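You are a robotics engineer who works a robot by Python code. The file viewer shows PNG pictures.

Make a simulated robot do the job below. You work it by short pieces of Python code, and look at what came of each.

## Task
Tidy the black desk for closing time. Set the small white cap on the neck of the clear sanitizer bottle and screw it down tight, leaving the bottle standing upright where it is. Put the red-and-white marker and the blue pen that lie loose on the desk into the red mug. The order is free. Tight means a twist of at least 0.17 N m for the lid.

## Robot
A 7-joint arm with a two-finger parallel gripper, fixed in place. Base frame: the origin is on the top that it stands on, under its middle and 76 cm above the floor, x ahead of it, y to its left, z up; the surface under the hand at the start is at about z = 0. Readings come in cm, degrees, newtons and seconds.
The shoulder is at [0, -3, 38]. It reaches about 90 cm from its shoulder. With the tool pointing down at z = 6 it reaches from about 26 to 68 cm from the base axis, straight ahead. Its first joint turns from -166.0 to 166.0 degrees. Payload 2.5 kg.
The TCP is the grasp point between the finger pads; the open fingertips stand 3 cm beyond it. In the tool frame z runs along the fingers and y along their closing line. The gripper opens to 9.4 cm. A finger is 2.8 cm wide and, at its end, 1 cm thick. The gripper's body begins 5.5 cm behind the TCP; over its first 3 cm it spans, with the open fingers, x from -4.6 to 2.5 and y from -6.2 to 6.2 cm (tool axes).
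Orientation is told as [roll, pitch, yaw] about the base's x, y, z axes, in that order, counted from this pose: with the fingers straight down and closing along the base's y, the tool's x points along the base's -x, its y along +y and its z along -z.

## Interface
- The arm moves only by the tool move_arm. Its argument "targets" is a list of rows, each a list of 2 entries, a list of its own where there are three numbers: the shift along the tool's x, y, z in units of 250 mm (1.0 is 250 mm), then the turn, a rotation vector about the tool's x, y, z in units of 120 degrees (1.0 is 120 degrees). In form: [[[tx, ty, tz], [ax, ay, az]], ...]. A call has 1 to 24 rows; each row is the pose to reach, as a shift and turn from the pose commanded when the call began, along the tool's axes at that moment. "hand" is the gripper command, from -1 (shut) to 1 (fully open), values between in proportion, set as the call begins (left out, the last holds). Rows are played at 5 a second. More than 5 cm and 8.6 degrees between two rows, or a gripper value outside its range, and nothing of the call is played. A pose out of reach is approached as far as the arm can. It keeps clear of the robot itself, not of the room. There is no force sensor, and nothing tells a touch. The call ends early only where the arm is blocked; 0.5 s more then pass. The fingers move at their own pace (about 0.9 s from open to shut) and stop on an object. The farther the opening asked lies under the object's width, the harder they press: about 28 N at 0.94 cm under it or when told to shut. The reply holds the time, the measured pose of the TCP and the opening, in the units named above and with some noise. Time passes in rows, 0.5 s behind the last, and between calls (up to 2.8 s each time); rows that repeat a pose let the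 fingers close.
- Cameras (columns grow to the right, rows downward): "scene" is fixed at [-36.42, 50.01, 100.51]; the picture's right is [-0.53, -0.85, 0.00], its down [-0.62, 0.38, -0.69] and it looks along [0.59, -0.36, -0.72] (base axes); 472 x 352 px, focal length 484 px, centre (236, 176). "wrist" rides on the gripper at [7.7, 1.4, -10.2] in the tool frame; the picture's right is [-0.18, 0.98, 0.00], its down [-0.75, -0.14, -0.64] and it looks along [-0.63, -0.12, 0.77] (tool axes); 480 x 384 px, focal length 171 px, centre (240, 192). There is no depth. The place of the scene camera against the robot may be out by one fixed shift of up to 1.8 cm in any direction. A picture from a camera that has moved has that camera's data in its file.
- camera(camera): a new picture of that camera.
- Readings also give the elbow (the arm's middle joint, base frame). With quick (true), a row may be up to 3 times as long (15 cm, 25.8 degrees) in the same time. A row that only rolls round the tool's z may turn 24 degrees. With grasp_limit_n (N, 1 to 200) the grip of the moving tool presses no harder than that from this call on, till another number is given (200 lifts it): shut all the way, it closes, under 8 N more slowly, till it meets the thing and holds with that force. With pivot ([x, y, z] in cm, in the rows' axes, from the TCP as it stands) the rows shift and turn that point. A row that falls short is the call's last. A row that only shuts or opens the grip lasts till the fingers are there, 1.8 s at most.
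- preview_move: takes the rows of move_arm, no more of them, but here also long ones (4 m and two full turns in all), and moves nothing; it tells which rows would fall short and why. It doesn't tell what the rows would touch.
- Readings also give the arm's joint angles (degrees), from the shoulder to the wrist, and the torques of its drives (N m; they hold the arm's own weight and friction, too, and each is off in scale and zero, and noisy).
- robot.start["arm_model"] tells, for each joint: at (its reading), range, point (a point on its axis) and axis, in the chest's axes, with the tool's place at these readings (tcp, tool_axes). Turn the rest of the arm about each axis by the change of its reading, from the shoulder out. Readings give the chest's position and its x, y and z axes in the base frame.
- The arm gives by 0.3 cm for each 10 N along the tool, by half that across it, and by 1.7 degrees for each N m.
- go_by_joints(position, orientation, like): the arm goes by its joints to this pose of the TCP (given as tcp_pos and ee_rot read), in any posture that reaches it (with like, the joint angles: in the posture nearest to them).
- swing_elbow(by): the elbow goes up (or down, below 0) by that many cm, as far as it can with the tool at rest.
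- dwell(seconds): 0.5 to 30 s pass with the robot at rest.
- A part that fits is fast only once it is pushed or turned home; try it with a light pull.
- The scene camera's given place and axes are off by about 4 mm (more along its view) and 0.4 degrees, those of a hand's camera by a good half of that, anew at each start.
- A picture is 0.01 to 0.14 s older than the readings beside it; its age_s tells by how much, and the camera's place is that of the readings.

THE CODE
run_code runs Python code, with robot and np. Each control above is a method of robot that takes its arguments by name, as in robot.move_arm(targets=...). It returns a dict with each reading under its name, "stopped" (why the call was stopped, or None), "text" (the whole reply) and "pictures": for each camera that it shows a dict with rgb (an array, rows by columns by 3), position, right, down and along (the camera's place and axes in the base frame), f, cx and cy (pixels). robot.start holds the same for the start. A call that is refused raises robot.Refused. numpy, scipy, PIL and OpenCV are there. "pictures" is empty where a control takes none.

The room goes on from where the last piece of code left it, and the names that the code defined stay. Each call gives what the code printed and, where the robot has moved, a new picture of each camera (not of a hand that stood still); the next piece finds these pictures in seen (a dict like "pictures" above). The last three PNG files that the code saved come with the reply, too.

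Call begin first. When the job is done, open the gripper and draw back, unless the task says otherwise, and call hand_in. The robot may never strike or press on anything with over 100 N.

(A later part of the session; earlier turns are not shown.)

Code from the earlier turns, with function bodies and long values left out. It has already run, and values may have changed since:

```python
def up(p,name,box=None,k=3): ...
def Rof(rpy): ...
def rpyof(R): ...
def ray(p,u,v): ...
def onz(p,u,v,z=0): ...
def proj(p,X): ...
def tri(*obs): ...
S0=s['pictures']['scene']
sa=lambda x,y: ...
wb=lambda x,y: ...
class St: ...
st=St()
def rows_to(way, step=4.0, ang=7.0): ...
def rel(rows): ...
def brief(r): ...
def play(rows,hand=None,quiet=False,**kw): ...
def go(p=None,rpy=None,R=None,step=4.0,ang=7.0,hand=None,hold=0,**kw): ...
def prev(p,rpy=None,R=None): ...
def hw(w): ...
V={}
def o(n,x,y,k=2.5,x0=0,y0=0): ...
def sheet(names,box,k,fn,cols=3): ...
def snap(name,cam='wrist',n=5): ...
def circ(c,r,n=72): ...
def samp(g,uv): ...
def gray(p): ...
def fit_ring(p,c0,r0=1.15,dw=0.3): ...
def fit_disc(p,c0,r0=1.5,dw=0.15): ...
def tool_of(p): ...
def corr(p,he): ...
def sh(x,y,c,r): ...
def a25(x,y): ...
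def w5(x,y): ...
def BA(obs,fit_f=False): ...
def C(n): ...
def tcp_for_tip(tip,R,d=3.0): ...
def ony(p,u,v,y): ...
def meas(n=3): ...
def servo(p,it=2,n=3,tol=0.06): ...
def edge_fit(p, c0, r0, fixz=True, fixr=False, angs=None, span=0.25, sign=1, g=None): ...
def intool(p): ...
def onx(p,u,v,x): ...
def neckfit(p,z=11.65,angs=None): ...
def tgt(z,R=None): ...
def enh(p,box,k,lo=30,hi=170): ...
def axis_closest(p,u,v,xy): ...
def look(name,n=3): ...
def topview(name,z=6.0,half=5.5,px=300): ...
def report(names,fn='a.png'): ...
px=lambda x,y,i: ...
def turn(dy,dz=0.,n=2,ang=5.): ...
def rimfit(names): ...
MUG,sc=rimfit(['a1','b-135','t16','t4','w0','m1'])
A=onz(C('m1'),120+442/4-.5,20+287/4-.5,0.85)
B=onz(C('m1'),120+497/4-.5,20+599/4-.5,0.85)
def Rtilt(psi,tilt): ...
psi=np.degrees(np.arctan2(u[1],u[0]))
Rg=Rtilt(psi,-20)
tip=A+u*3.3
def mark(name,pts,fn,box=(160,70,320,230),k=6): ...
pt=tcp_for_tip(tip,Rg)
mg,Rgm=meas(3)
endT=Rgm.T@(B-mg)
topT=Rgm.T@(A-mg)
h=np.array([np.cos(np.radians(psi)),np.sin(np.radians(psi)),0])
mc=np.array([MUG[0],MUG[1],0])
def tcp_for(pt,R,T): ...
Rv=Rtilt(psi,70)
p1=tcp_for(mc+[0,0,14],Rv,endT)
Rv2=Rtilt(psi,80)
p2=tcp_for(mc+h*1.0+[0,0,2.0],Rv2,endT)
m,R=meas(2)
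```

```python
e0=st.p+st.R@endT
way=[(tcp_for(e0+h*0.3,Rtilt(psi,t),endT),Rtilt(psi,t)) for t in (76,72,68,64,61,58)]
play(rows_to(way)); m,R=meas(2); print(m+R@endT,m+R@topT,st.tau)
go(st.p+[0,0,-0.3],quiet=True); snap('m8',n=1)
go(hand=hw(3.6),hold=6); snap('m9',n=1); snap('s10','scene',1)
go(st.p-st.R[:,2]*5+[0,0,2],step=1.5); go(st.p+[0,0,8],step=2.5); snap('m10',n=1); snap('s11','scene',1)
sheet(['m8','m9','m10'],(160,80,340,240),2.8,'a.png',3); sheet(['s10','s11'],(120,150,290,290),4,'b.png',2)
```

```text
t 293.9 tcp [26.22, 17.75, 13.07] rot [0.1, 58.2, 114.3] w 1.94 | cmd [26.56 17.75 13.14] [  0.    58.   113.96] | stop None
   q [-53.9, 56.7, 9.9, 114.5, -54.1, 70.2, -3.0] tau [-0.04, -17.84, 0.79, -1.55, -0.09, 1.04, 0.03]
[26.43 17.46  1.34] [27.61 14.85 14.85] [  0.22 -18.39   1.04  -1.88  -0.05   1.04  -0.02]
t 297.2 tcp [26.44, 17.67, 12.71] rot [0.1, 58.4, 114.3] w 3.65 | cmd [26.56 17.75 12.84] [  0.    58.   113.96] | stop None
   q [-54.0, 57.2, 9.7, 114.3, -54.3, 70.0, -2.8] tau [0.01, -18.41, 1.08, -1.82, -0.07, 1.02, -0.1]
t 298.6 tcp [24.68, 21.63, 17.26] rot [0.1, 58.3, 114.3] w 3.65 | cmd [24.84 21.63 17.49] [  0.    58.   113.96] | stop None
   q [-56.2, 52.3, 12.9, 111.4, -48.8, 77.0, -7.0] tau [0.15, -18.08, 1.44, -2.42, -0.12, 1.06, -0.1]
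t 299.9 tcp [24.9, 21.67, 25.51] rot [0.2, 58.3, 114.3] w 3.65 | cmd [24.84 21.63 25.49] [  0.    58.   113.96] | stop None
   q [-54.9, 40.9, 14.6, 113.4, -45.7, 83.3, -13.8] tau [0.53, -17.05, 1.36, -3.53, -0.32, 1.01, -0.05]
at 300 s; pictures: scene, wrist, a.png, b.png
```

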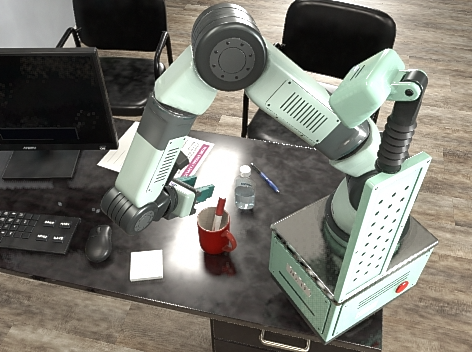

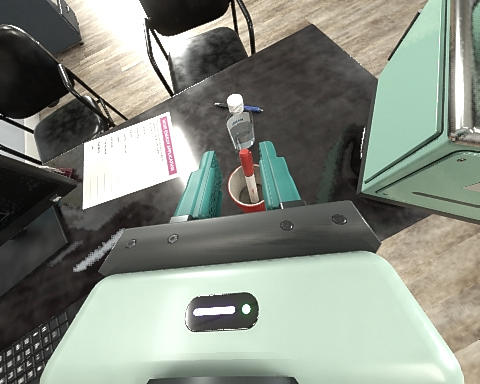

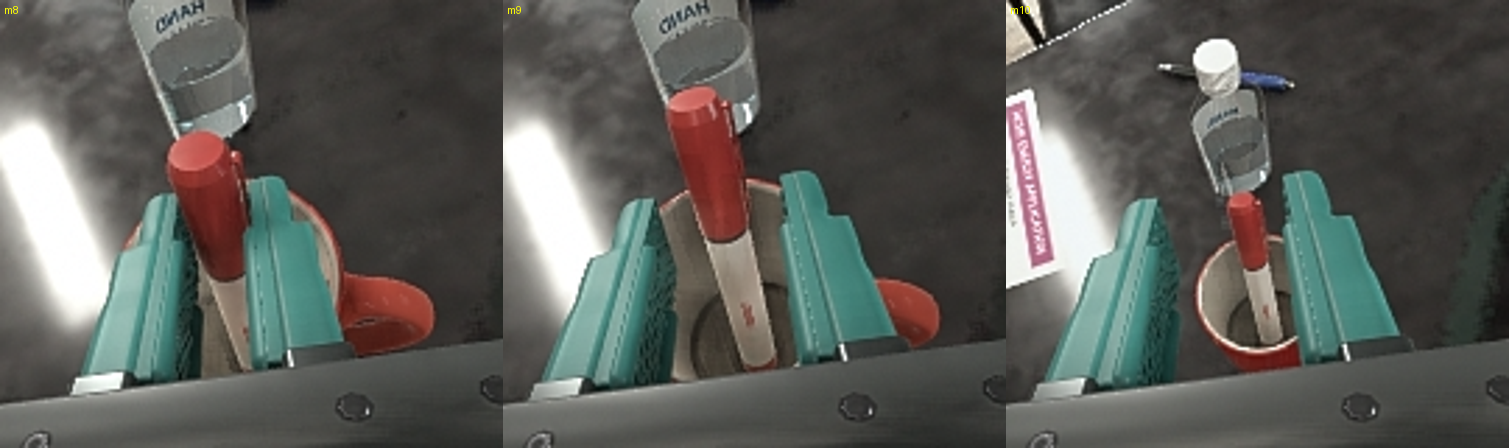

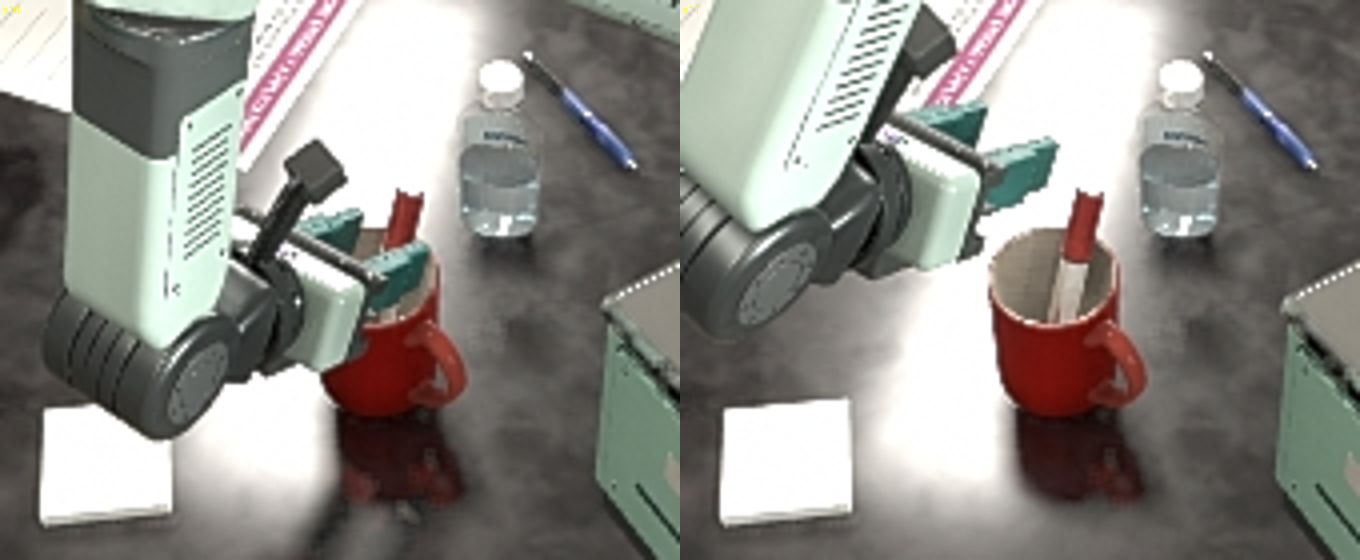

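```python
go([31,17,29],R=Rtilt(psi,20),ang=6,step=3,quiet=True); go([29.5,11.5,27],R=Rtilt(psi,0),ang=6,step=3); snap('p0',n=1)
go([41,-5,25],[0,0,150],step=3,quiet=True); go([41,-7,17],[0,0,180],step=3); m,R=meas(2); snap('p1',n=1); print(st.last['text'])
up(V['p0'],'a.png',(170,70,310,220),6); up(V['p1'],'b.png',(160,40,320,220),5)
```

```text
t 302.8 tcp [29.4, 11.29, 26.85] rot [-0.3, 0.1, 114.0] w 3.65 | cmd [29.5 11.5 27. ] [  0.     0.   113.96] | stop None
   q [-3.1, 14.8, 25.3, 134.2, -11.8, 32.7, -76.3] tau [-0.74, -11.22, 2.02, -4.84, 0.04, -0.01, -0.05]
t 306.1 tcp [41.01, -7.05, 16.89] rot [0.0, -0.2, -179.7] w 3.65 | cmd [41. -7. 17.] [  0.   0. 180.] | stop None
   q [28.0, 39.2, 27.7, 119.7, -36.5, 29.6, -153.4] tau [-0.11, -15.95, 3.49, -3.53, -0.06, -0.23, 0.04]
t: 307.1
tcp_pos: [41.01, -7.05, 16.87]
ee_rot: [0.0, 0.0, -179.9]
width: 3.65
joint angles: [27.9, 39.2, 27.6, 119.7, -36.5, 29.5, -153.2]
joint torques: [-0.29, -16.45, 3.2, -4.2, -0.08, -0.06, 0.0]
elbow: [23.55, -13.44, 64.36]
chest position: [0.08, 0.02, 38.05]
chest axes: [[1.0, 0.0, 0.0], [0.0, 1.0, 0.0], [0.0, 0.0, 1.0]]
at 307 s; pictures: scene, wrist, a.png, b.png
```

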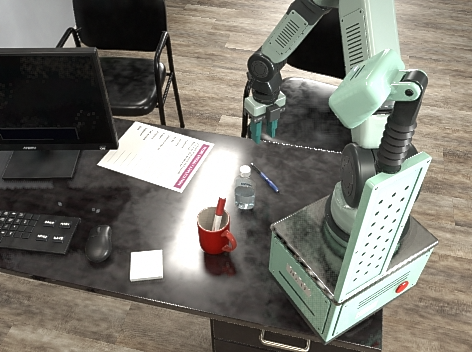

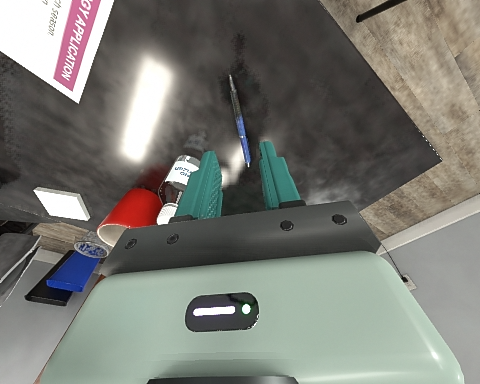

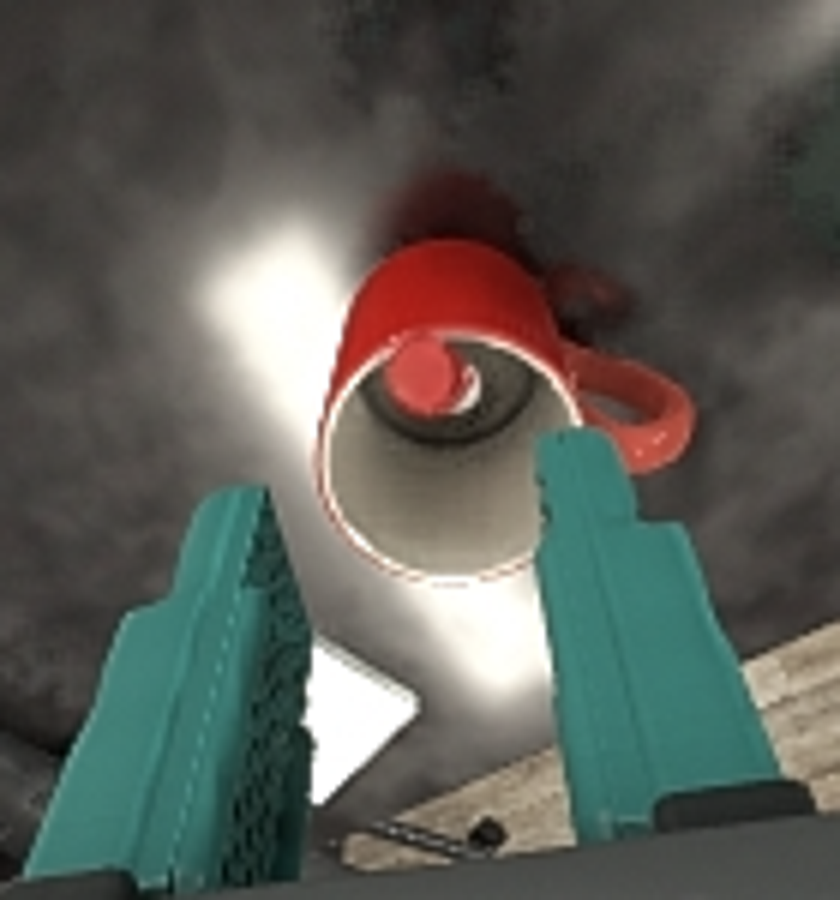

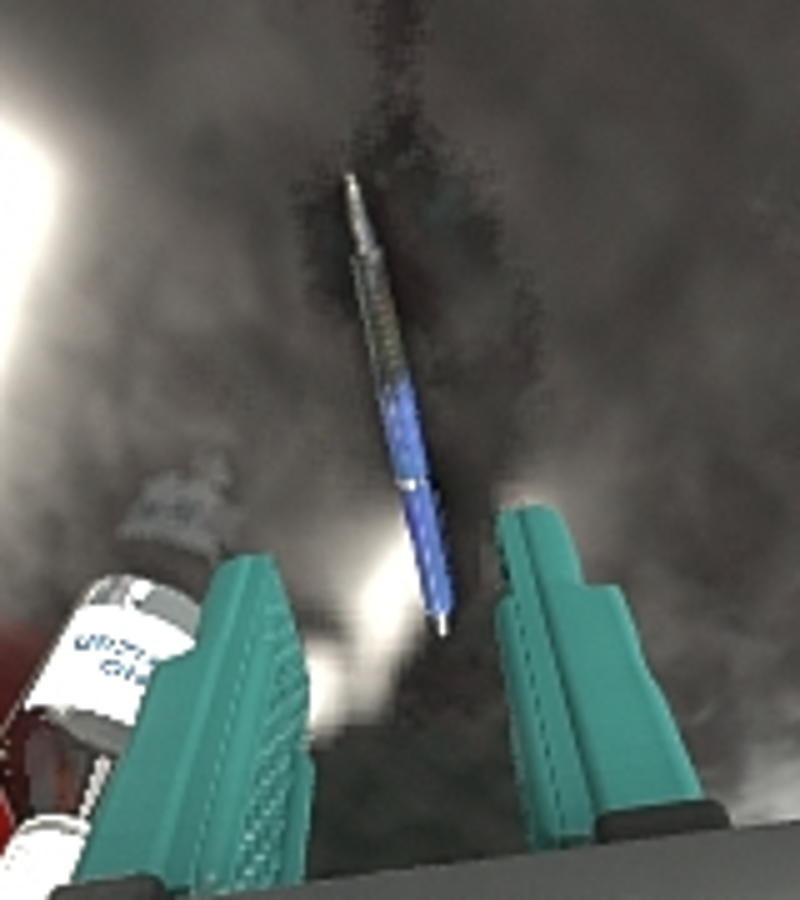

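```python
A2=onz(C('p1'),160+350/5-.5,40+174/5-.5,0.5); B2=onz(C('p1'),160+443/5-.5,40+634/5-.5,0.5); u2=(B2-A2)/np.linalg.norm(B2-A2)
psi2=np.degrees(np.arctan2(u2[1],u2[0])); print(A2,B2,np.linalg.norm(B2-A2),psi2)
Rg2=Rtilt(psi2,-10); tip2=A2+u2*3.7; tip2[2]=0.42
prev(tcp_for_tip(tip2,Rg2),R=Rg2)
go(tcp_for_tip(tip2+[0,0,8],Rg2),R=Rg2,step=2.5,quiet=True); pt=tcp_for_tip(tip2+[0,0,1.6],Rg2); go(pt,step=1.6); servo(pt,1); snap('p2',n=1)
mark('p2',[A2,A2+u2*3.7,A2+u2*7,B2],'a.png')
up(snap('s12','scene',1),'b.png',(200,100,320,230),6)
```

```text
[46.32 -6.79  0.5 ] [32.21 -7.08  0.5 ] 14.10706600063067 -178.81949367340079
every row is in reach
t 309.2 tcp [43.21, -6.92, 4.88] rot [0.0, -10.0, -178.9] w 3.65 | cmd [43.14 -6.85  4.97] [   0.    -10.   -178.82] | stop None
   q [22.2, 60.6, 22.9, 103.4, -39.4, 35.4, -153.9] tau [0.25, -20.28, 3.45, -2.23, -0.06, 0.1, -0.03]
at [43.11 -6.95  4.86] [   0.   -10.  -178.9] want [43.14 -6.85  4.97] cmd [43.08 -6.79  5.03] tau [  0.09 -19.59   3.33  -2.83   0.05   0.2   -0.06] w 3.65
at 313 s; pictures: scene, wrist, a.png, b.png
```

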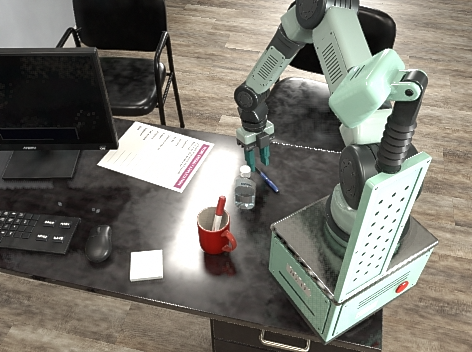

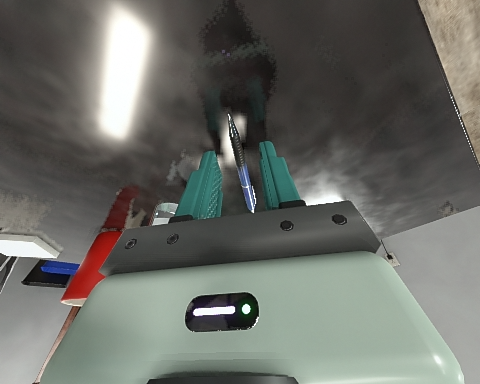

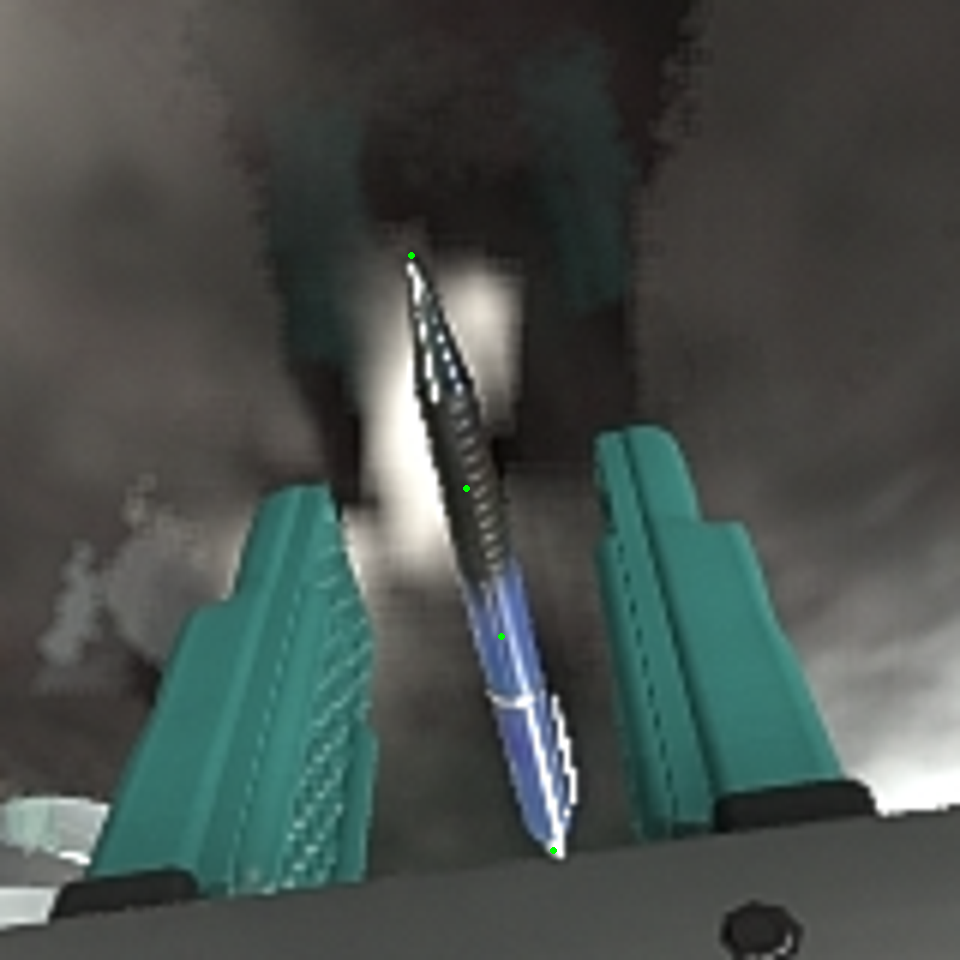

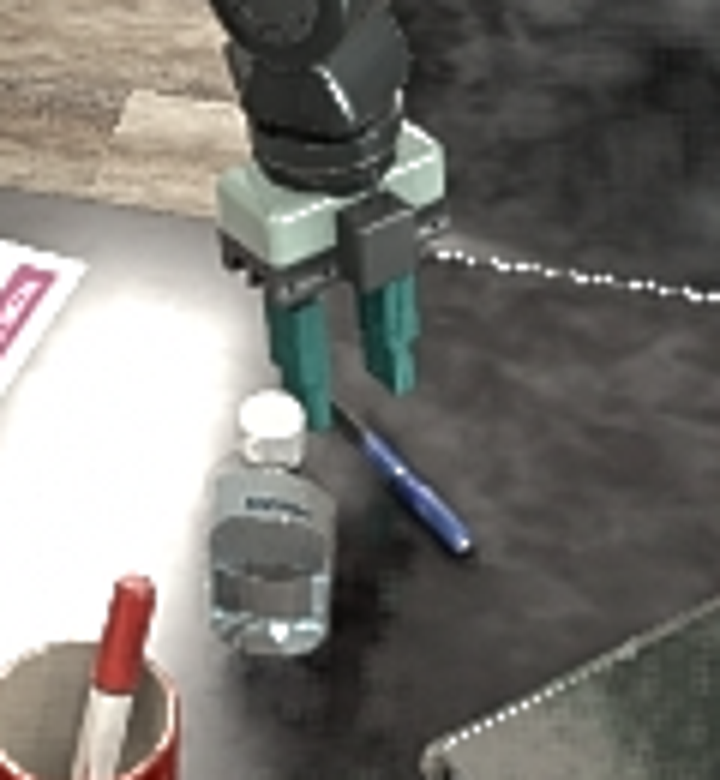

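```python
pt=tcp_for_tip(tip2,Rg2); go(st.p+[0,0,-1.5],step=.6,quiet=True); m,R=meas(3); print(m,pt,st.tau)
if abs(m[2]-pt[2])>0.08: go(st.p+[0,0,pt[2]-m[2]],quiet=True)
go(hand=-1,grasp_limit_n=14,hold=6,quiet=True); mg2,Rgm2=meas(3); print(mg2,st.w,st.tau); snap('p3',n=1)
go(st.p+[0.5,0,4],step=1.2); snap('p4',n=1)
sheet(['p3','p4'],(180,100,300,230),5.5,'a.png',2)
up(snap('s13','scene',1),'b.png',(200,100,320,230),6)
```

```text
[43.01 -6.95  3.43] [43.14 -6.85  3.37] [  0.06 -20.1    3.76  -2.64   0.01   0.12  -0.06]
[43.01 -6.95  3.43] 0.83 [ -0.04 -20.18   3.38  -2.92   0.08   0.16  -0.03]
t 320.9 tcp [43.58, -6.76, 7.3] rot [0.0, -10.0, -178.9] w 0.83 | cmd [43.58 -6.79  7.53] [   0.    -10.   -178.82] | stop None
   q [22.5, 57.4, 23.8, 104.1, -36.9, 37.4, -155.6] tau [0.21, -18.95, 4.34, -3.86, 0.05, 0.27, -0.04]
at 321 s; pictures: scene, wrist, a.png, b.png
```

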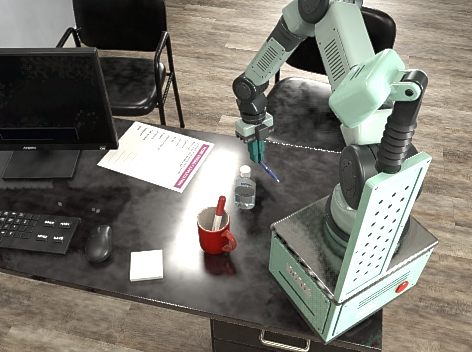

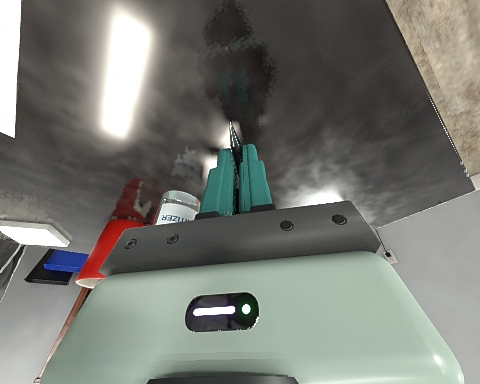

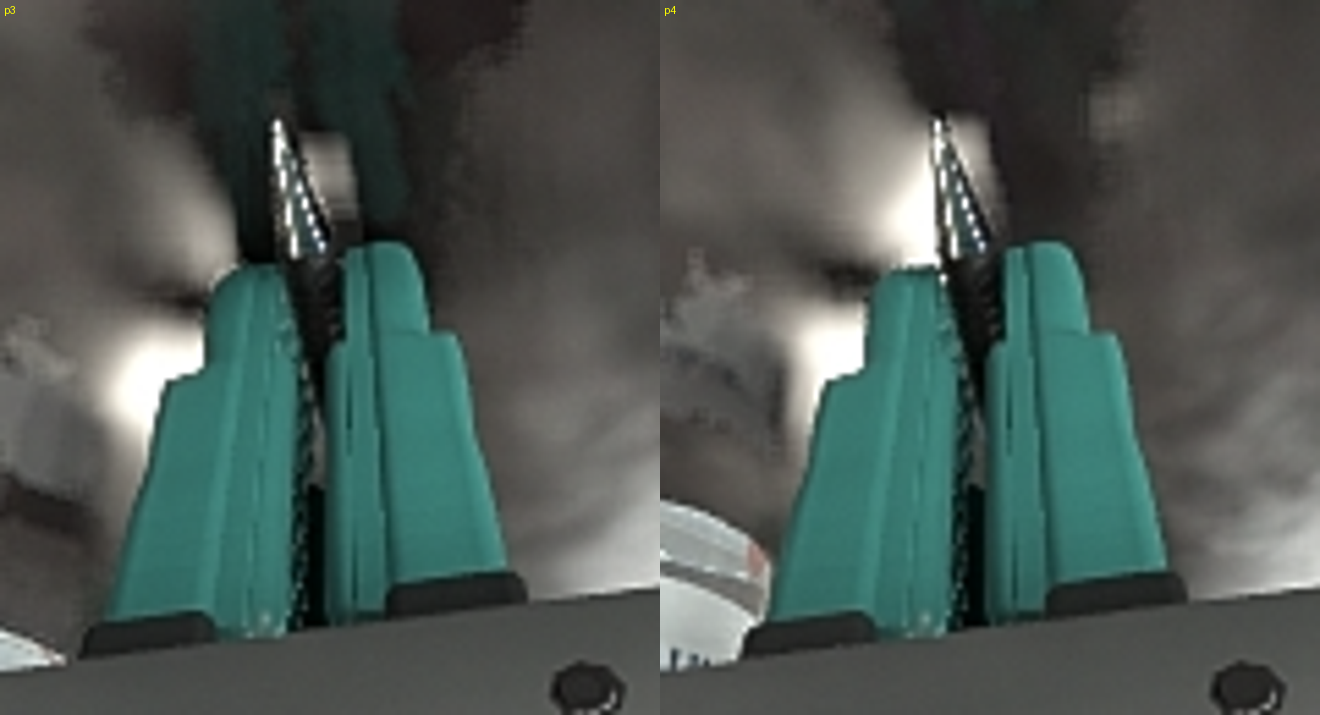

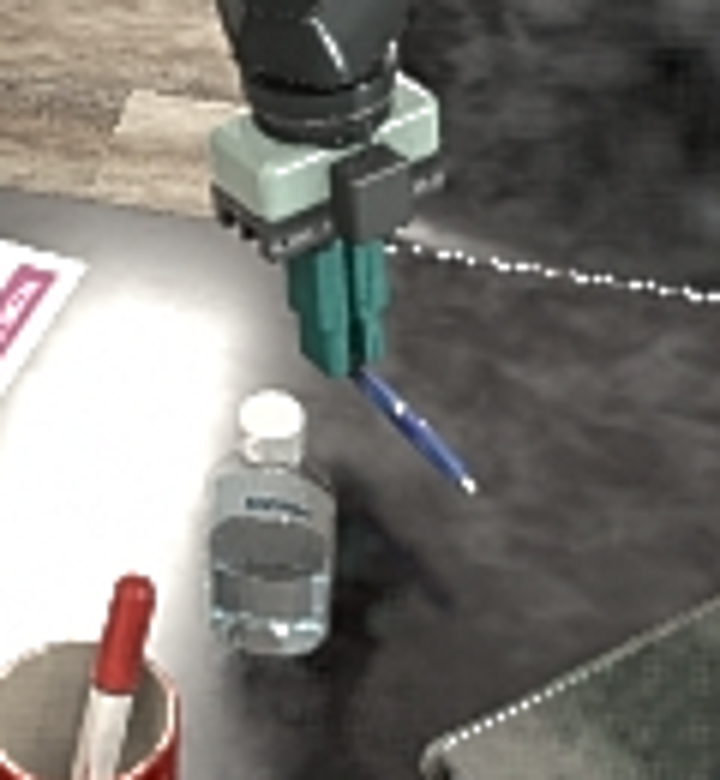

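```python
mt=tri((C('p0'),170+420/6-.5,70+372/6-.5),(C('m10'),160+237/2.8-.5,80+203/2.8-.5),(C('m9'),160+190/2.8-.5,80+101/2.8-.5))
mb=onz(C('m10'),160+264/2.8-.5,80+336/2.8-.5,1.0); mb2=onz(C('m9'),160+257/2.8-.5,80+358/2.8-.5,1.0)
lat=np.array([h[1],-h[0],0])
print(mt,mb,mb2,'h/lat:',[(round((q-mc)@h,2),round((q-mc)@lat,2)) for q in (mt[0],mb,mb2)])
endP=Rgm2.T@(B2-mg2); endP[1]=0; topP=Rgm2.T@(A2-mg2); topP[1]=0; print(endP,topP)
go([45,-7,28],step=3,quiet=True); go([42,14,29],R=Rtilt(psi,-5),ang=6,step=3,quiet=True)
Rv=Rtilt(psi,78); spot=mc+lat*1.8+h*0.5
p1=tcp_for(spot+[0,0,16],Rv,endP); print(p1); prev(p1,R=Rv)
go([35,21,29],R=Rtilt(psi,30),ang=6,step=3,quiet=True); go(p1,R=Rv,ang=6,step=3); snap('p5',n=1); snap('s14','scene',1)
up(V['p5'],'a.png',(160,100,340,240),5); up(V['s14'],'b.png',(130,120,290,280),5)
```

```text
(array([29.18, 12.51, 13.38]), array([0.04, 0.15, 0.11])) [27.13 16.74  1.  ] [26.98 16.94  1.  ] h/lat: [(np.float64(-4.3), np.float64(0.16)), (np.float64(0.4), np.float64(0.01)), (np.float64(0.65), np.float64(-0.04))]
[-10.12   0.     4.76] [3.77 0.   2.31]
[27.69 19.89 26.89]
every row is in reach
t 329.2 tcp [27.46, 19.76, 26.87] rot [0.3, 78.1, 114.6] w 0.83 | cmd [27.69 19.89 26.89] [  0.    78.   113.96] | stop None
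   q [-60.8, 48.3, 5.2, 109.7, -49.9, 95.4, -14.5] tau [0.62, -18.35, 0.27, -2.65, -0.33, 1.15, -0.06]
at 329 s; pictures: scene, wrist, a.png, b.png
```

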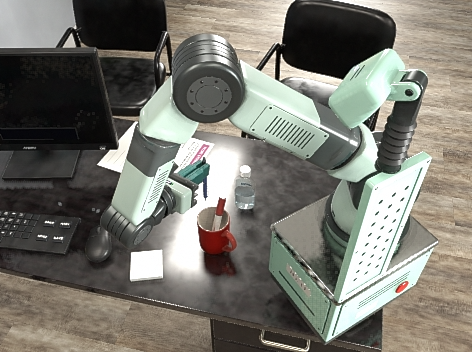

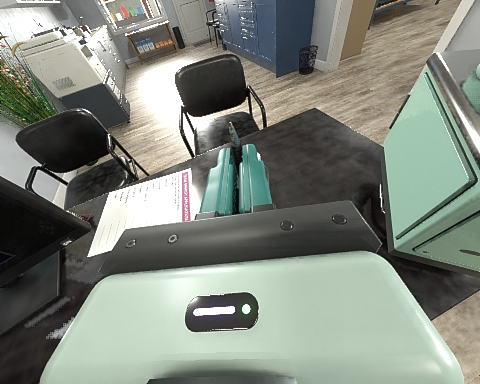

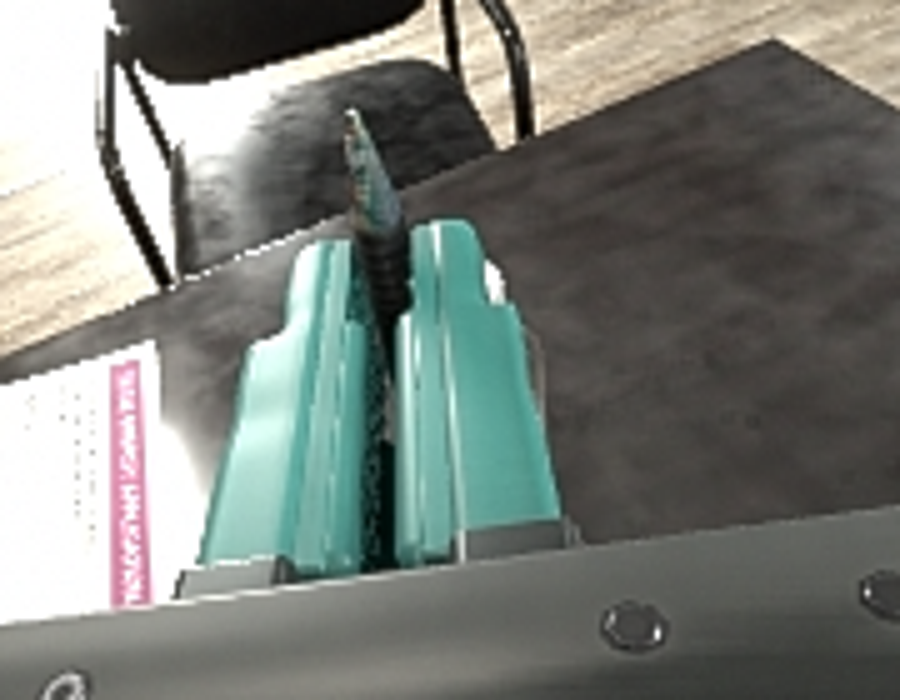

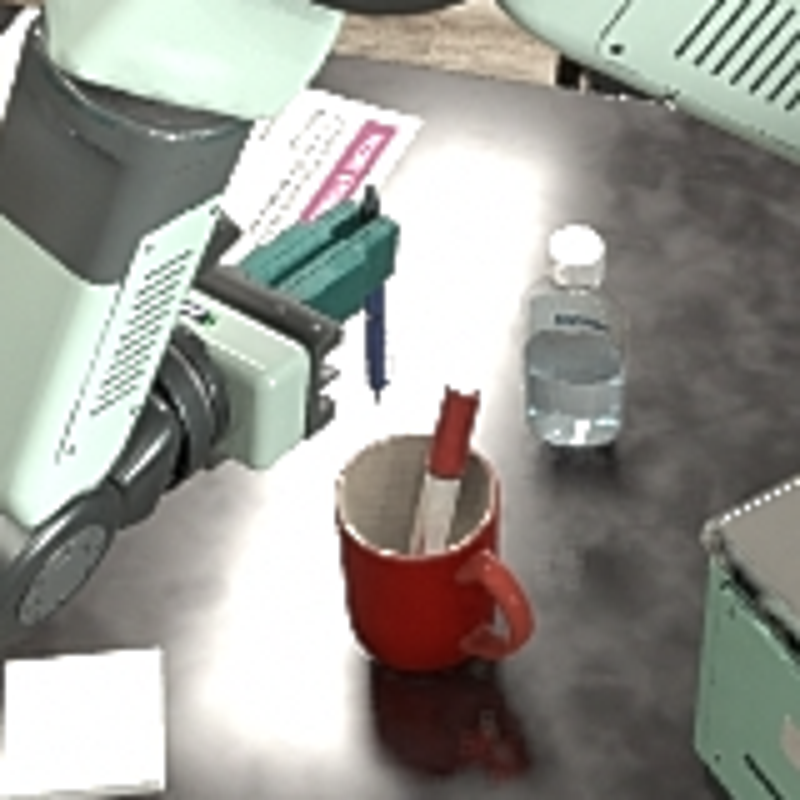

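```python
Rv=Rtilt(psi,74); spot=mc+lat*2.05+h*0.9
pa=tcp_for(spot+[0,0,11.5],Rv,endP); go(pa,R=Rv,step=1.6,quiet=True); m,R=servo(pa,1,2); snap('s15','scene',1)
go(st.p+[0,0,-6.5],step=1.6,quiet=True); m,R=meas(2); e=m+R@endP; print(e,(e-mc)@h,(e-mc)@lat,st.tau)
go(st.p+(spot+[0,0,1.25]-e),step=1.0,quiet=True); m,R=meas(2); e=m+R@endP; print(e,(e-mc)@h,(e-mc)@lat,st.tau); snap('p6',n=1); snap('s16','scene',1)
up(V['p6'],'a.png',(160,90,340,240),5); sheet(['s15','s16'],(120,150,290,290),4,'b.png',2)
```

```text
at [28.01 19.91 22.4 ] [  0.3  74.  114.4] want [28.07 19.66 22.54] cmd [27.91 20.   22.49] tau [  0.4  -18.94   0.48  -2.56  -0.25   1.13  -0.05] w 0.83
[28.61 18.29  4.84] 1.21977739505055 1.995681391230001 [  0.43 -19.45   0.64  -1.8   -0.18   1.15  -0.08]
[28.68 18.06  1.21] 0.9781304110487821 1.9557266107575906 [  0.29 -20.12   0.28  -1.64  -0.15   1.19  -0.04]
at 338 s; pictures: scene, wrist, a.png, b.png
```

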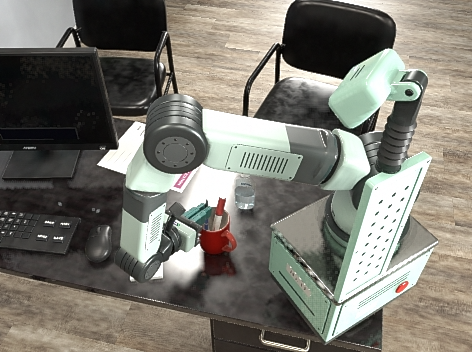

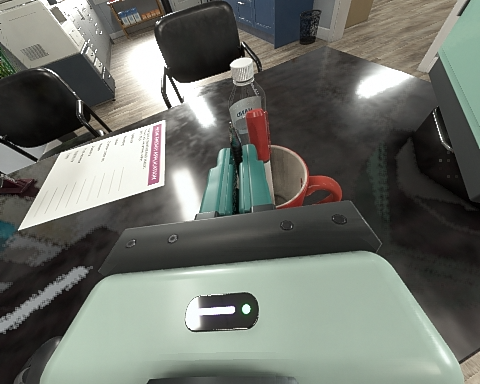

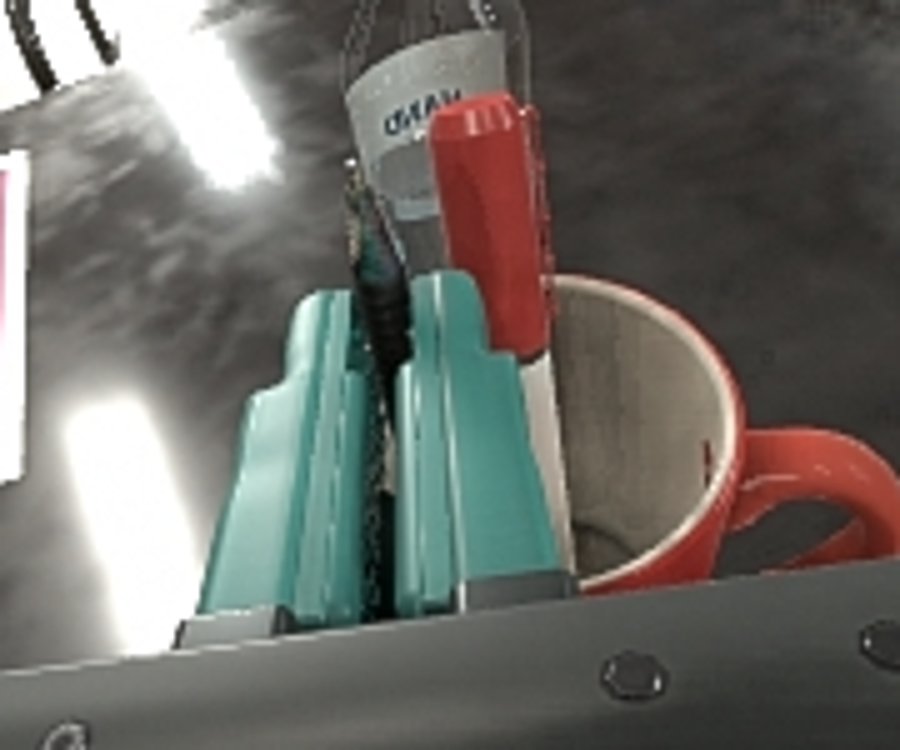

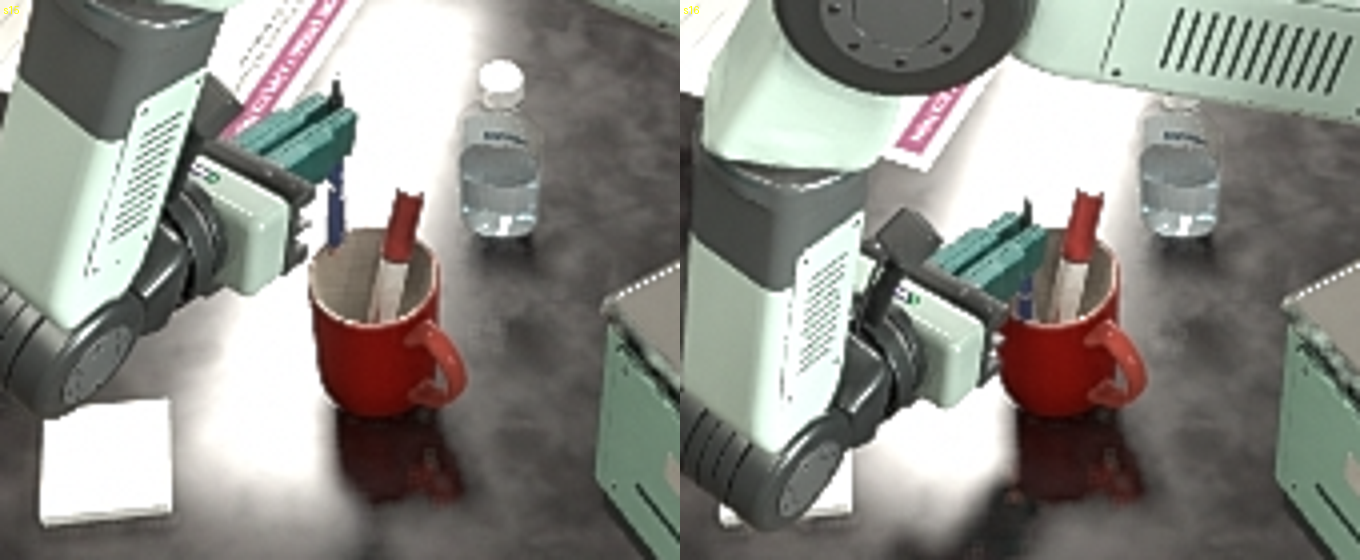

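```python
go(st.p+[0,0,-0.25],quiet=True)
go(hand=hw(2.4),hold=6); snap('p7',n=1); snap('s17','scene',1)
go(st.p-st.R[:,2]*6+[0,0,1.5],step=1.2); go(st.p+[0,0,10],step=2.5); snap('p8',n=1); snap('s18','scene',1)
sheet(['p7','p8'],(160,80,340,240),3.6,'a.png',2); sheet(['s17','s18'],(120,150,290,290),4,'b.png',2)
```

```text
t 340.0 tcp [28.14, 19.65, 11.99] rot [0.4, 73.9, 114.3] w 2.46 | cmd [28.09 19.73 12.15] [  0.    74.   113.96] | stop None
   q [-60.1, 67.4, 4.5, 101.2, -51.3, 84.5, -6.7] tau [-0.28, -19.76, 0.11, -1.58, -0.09, 1.11, 0.02]
t 341.6 tcp [25.64, 24.86, 15.28] rot [0.3, 74.0, 114.4] w 2.46 | cmd [25.75 25.   15.3 ] [  0.    74.   113.96] | stop None
   q [-63.7, 65.1, 7.1, 95.6, -47.2, 91.9, -10.2] tau [0.12, -20.95, 0.65, -2.48, -0.15, 1.16, -0.04]
t 342.8 tcp [25.74, 24.52, 25.08] rot [0.4, 73.9, 114.3] w 2.46 | cmd [25.75 25.   25.3 ] [  0.    74.   113.96] | stop None
   q [-63.0, 51.4, 7.7, 101.9, -46.4, 96.9, -15.5] tau [0.05, -18.62, 0.81, -3.27, -0.29, 1.13, -0.02]
at 343 s; pictures: scene, wrist, a.png, b.png
```

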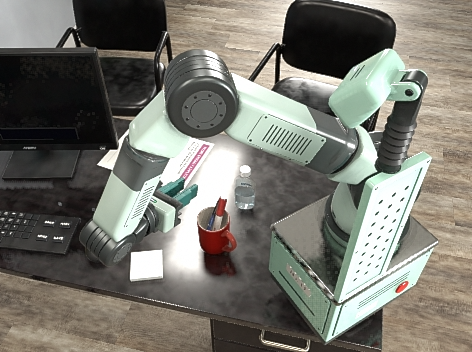

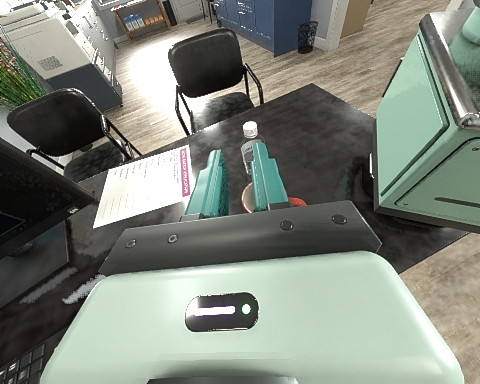

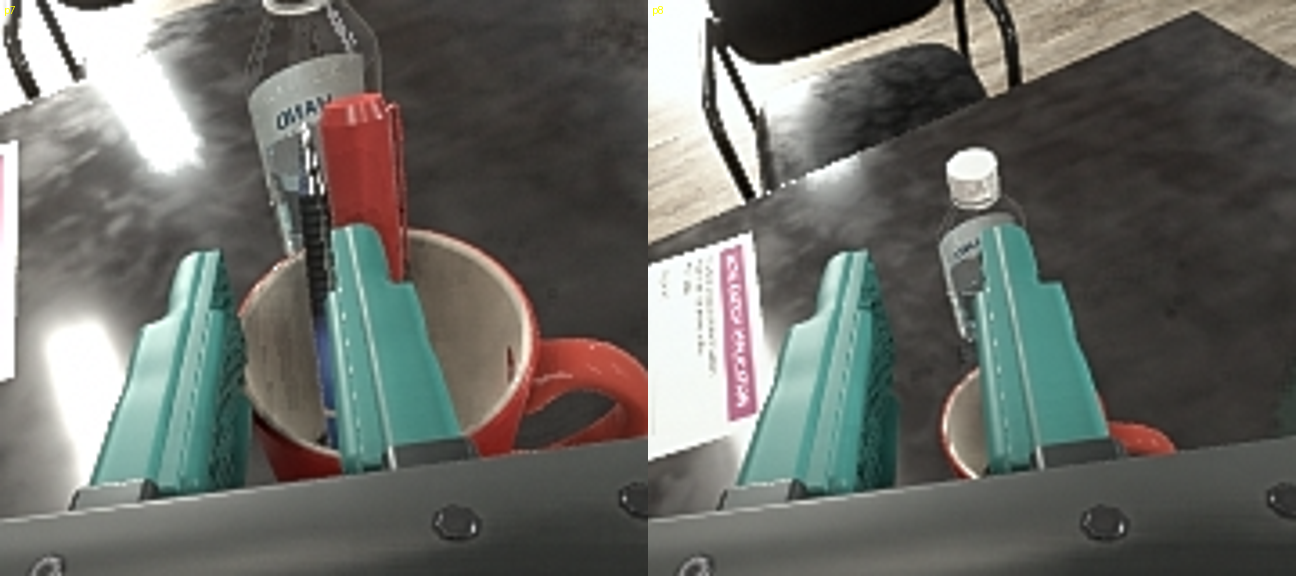

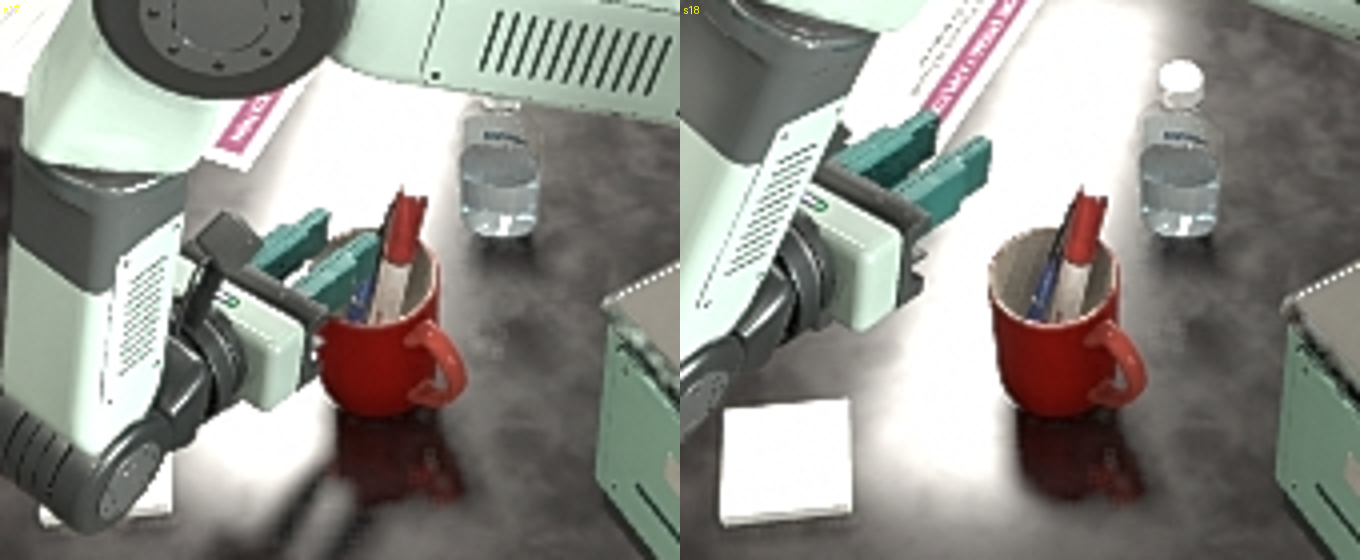

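```python
go([29,23,32],R=Rtilt(psi,30),hand=1,ang=6,step=3,quiet=True); go([33,20,30],R=Rtilt(psi,0),ang=6,step=3,quiet=True)
go([33,20,28],[0,0,0]); snap('z1',n=1)
go([26,32,39],[0,0,0]); robot.dwell(seconds=3); snap('z2','scene',1); V['s0']=S0
sheet(['a1','z1'],(100,0,340,190),3,'a.png',2); sheet(['s0','z2'],(0,90,330,310),2.2,'b.png',2)
sheet(['p6','m7'],(210,50,275,125),8,'c.png',2)
print('bottle cap',edge_fit(C('v1'),[33.9,3.0,13.6],1.38)[0],'label corner',onz(C('v1'),210+310/8-.5,85+166/8-.5,7.66))
q=onz(C('v1'),210+310/8-.5,85+166/8-.5,7.66)-edge_fit(C('v1'),[33.9,3.0,13.6],1.38)[0]; print('heading change',np.degrees(np.arctan2(q[1],q[0]))+116.3)
```

```text
t 350.0 tcp [32.93, 19.87, 27.89] rot [-0.3, 0.0, -0.1] w 9.41 | cmd [33. 20. 28.] [-0.  0. -0.] | stop None
   q [-36.9, 21.0, -2.3, 119.1, 0.9, 40.1, 34.3] tau [0.24, -14.69, -0.13, -5.7, -0.01, 0.04, -0.05]
t 351.4 tcp [26.1, 31.82, 38.82] rot [-0.4, -0.1, 0.0] w 9.41 | cmd [26. 32. 39.] [-0.  0. -0.] | stop None
   q [-51.5, 15.9, 2.3, 104.0, -1.1, 60.3, 54.2] tau [0.81, -12.92, 1.09, -6.86, 0.08, 0.02, -0.16]
bottle cap [34.    3.05 13.6 ] label corner [32.63  0.69  7.66]
heading change -3.7788384549404412
at 354 s; pictures: scene, wrist, a.png, b.png, c.png
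```

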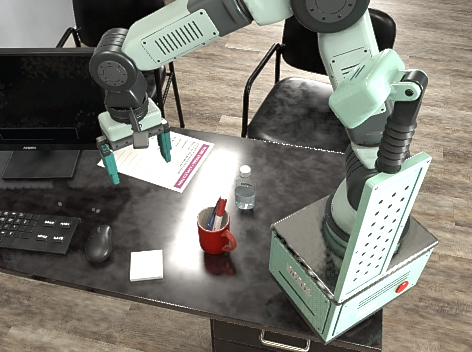

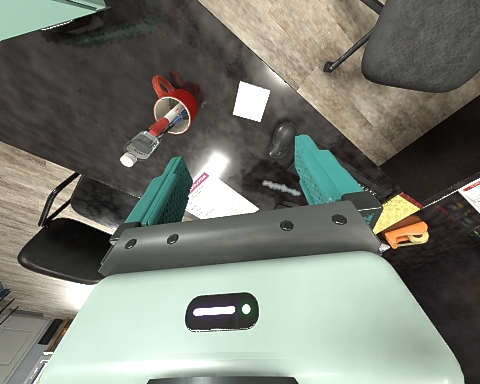

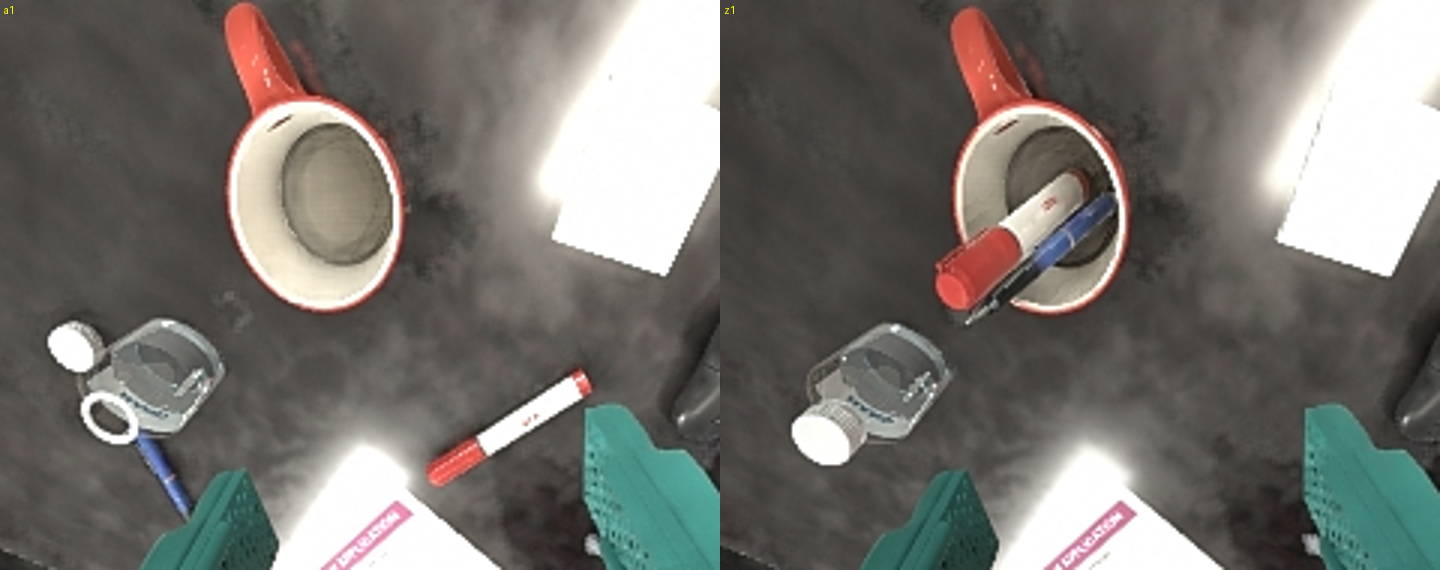

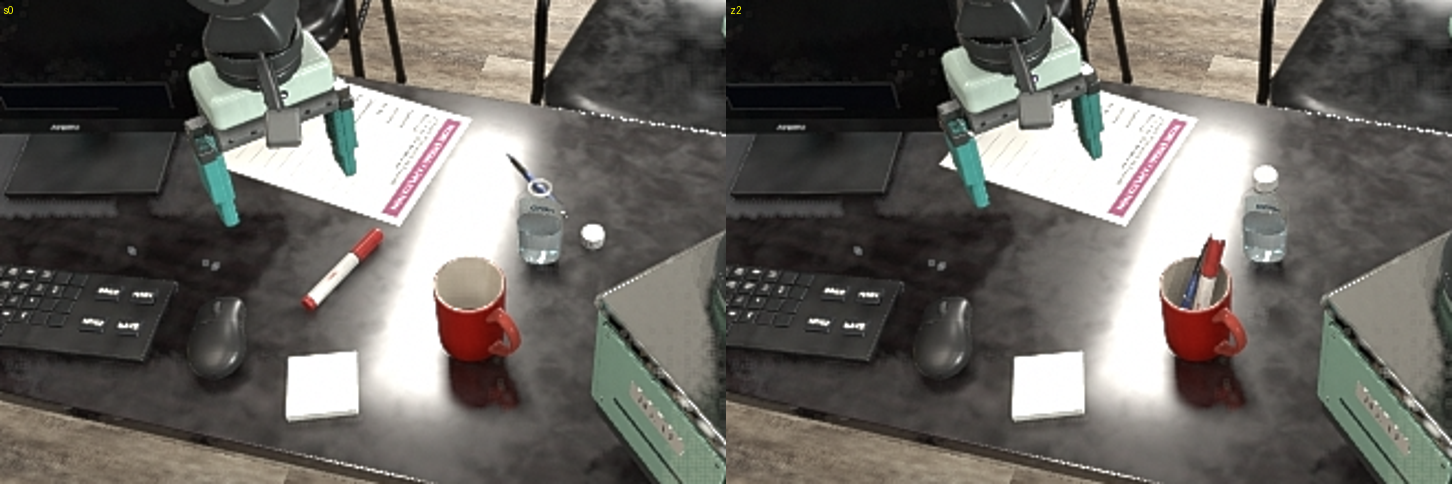

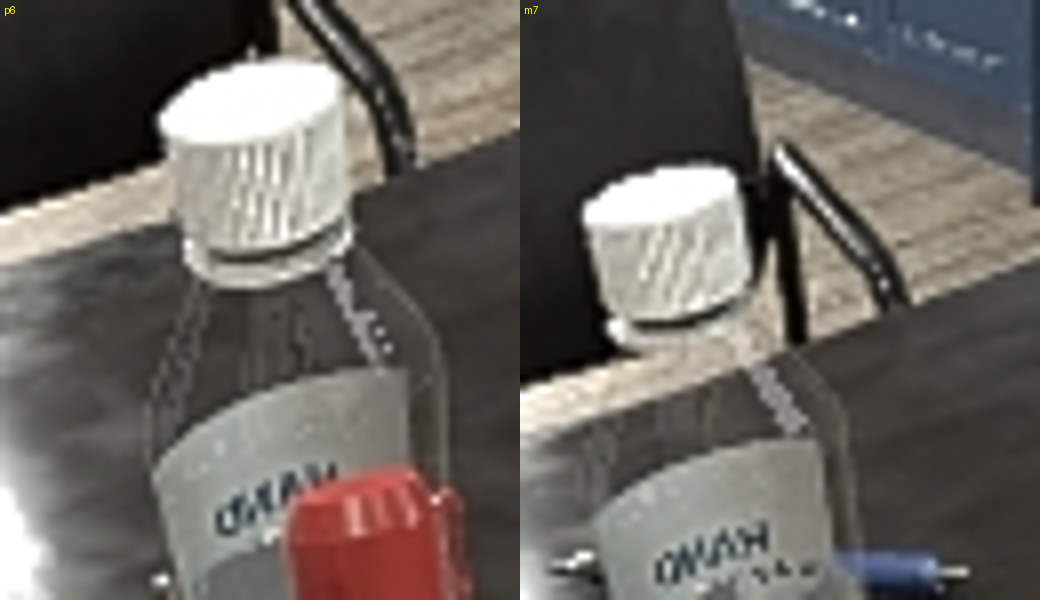

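Request:
hand_in()

```text
Handed in.
```

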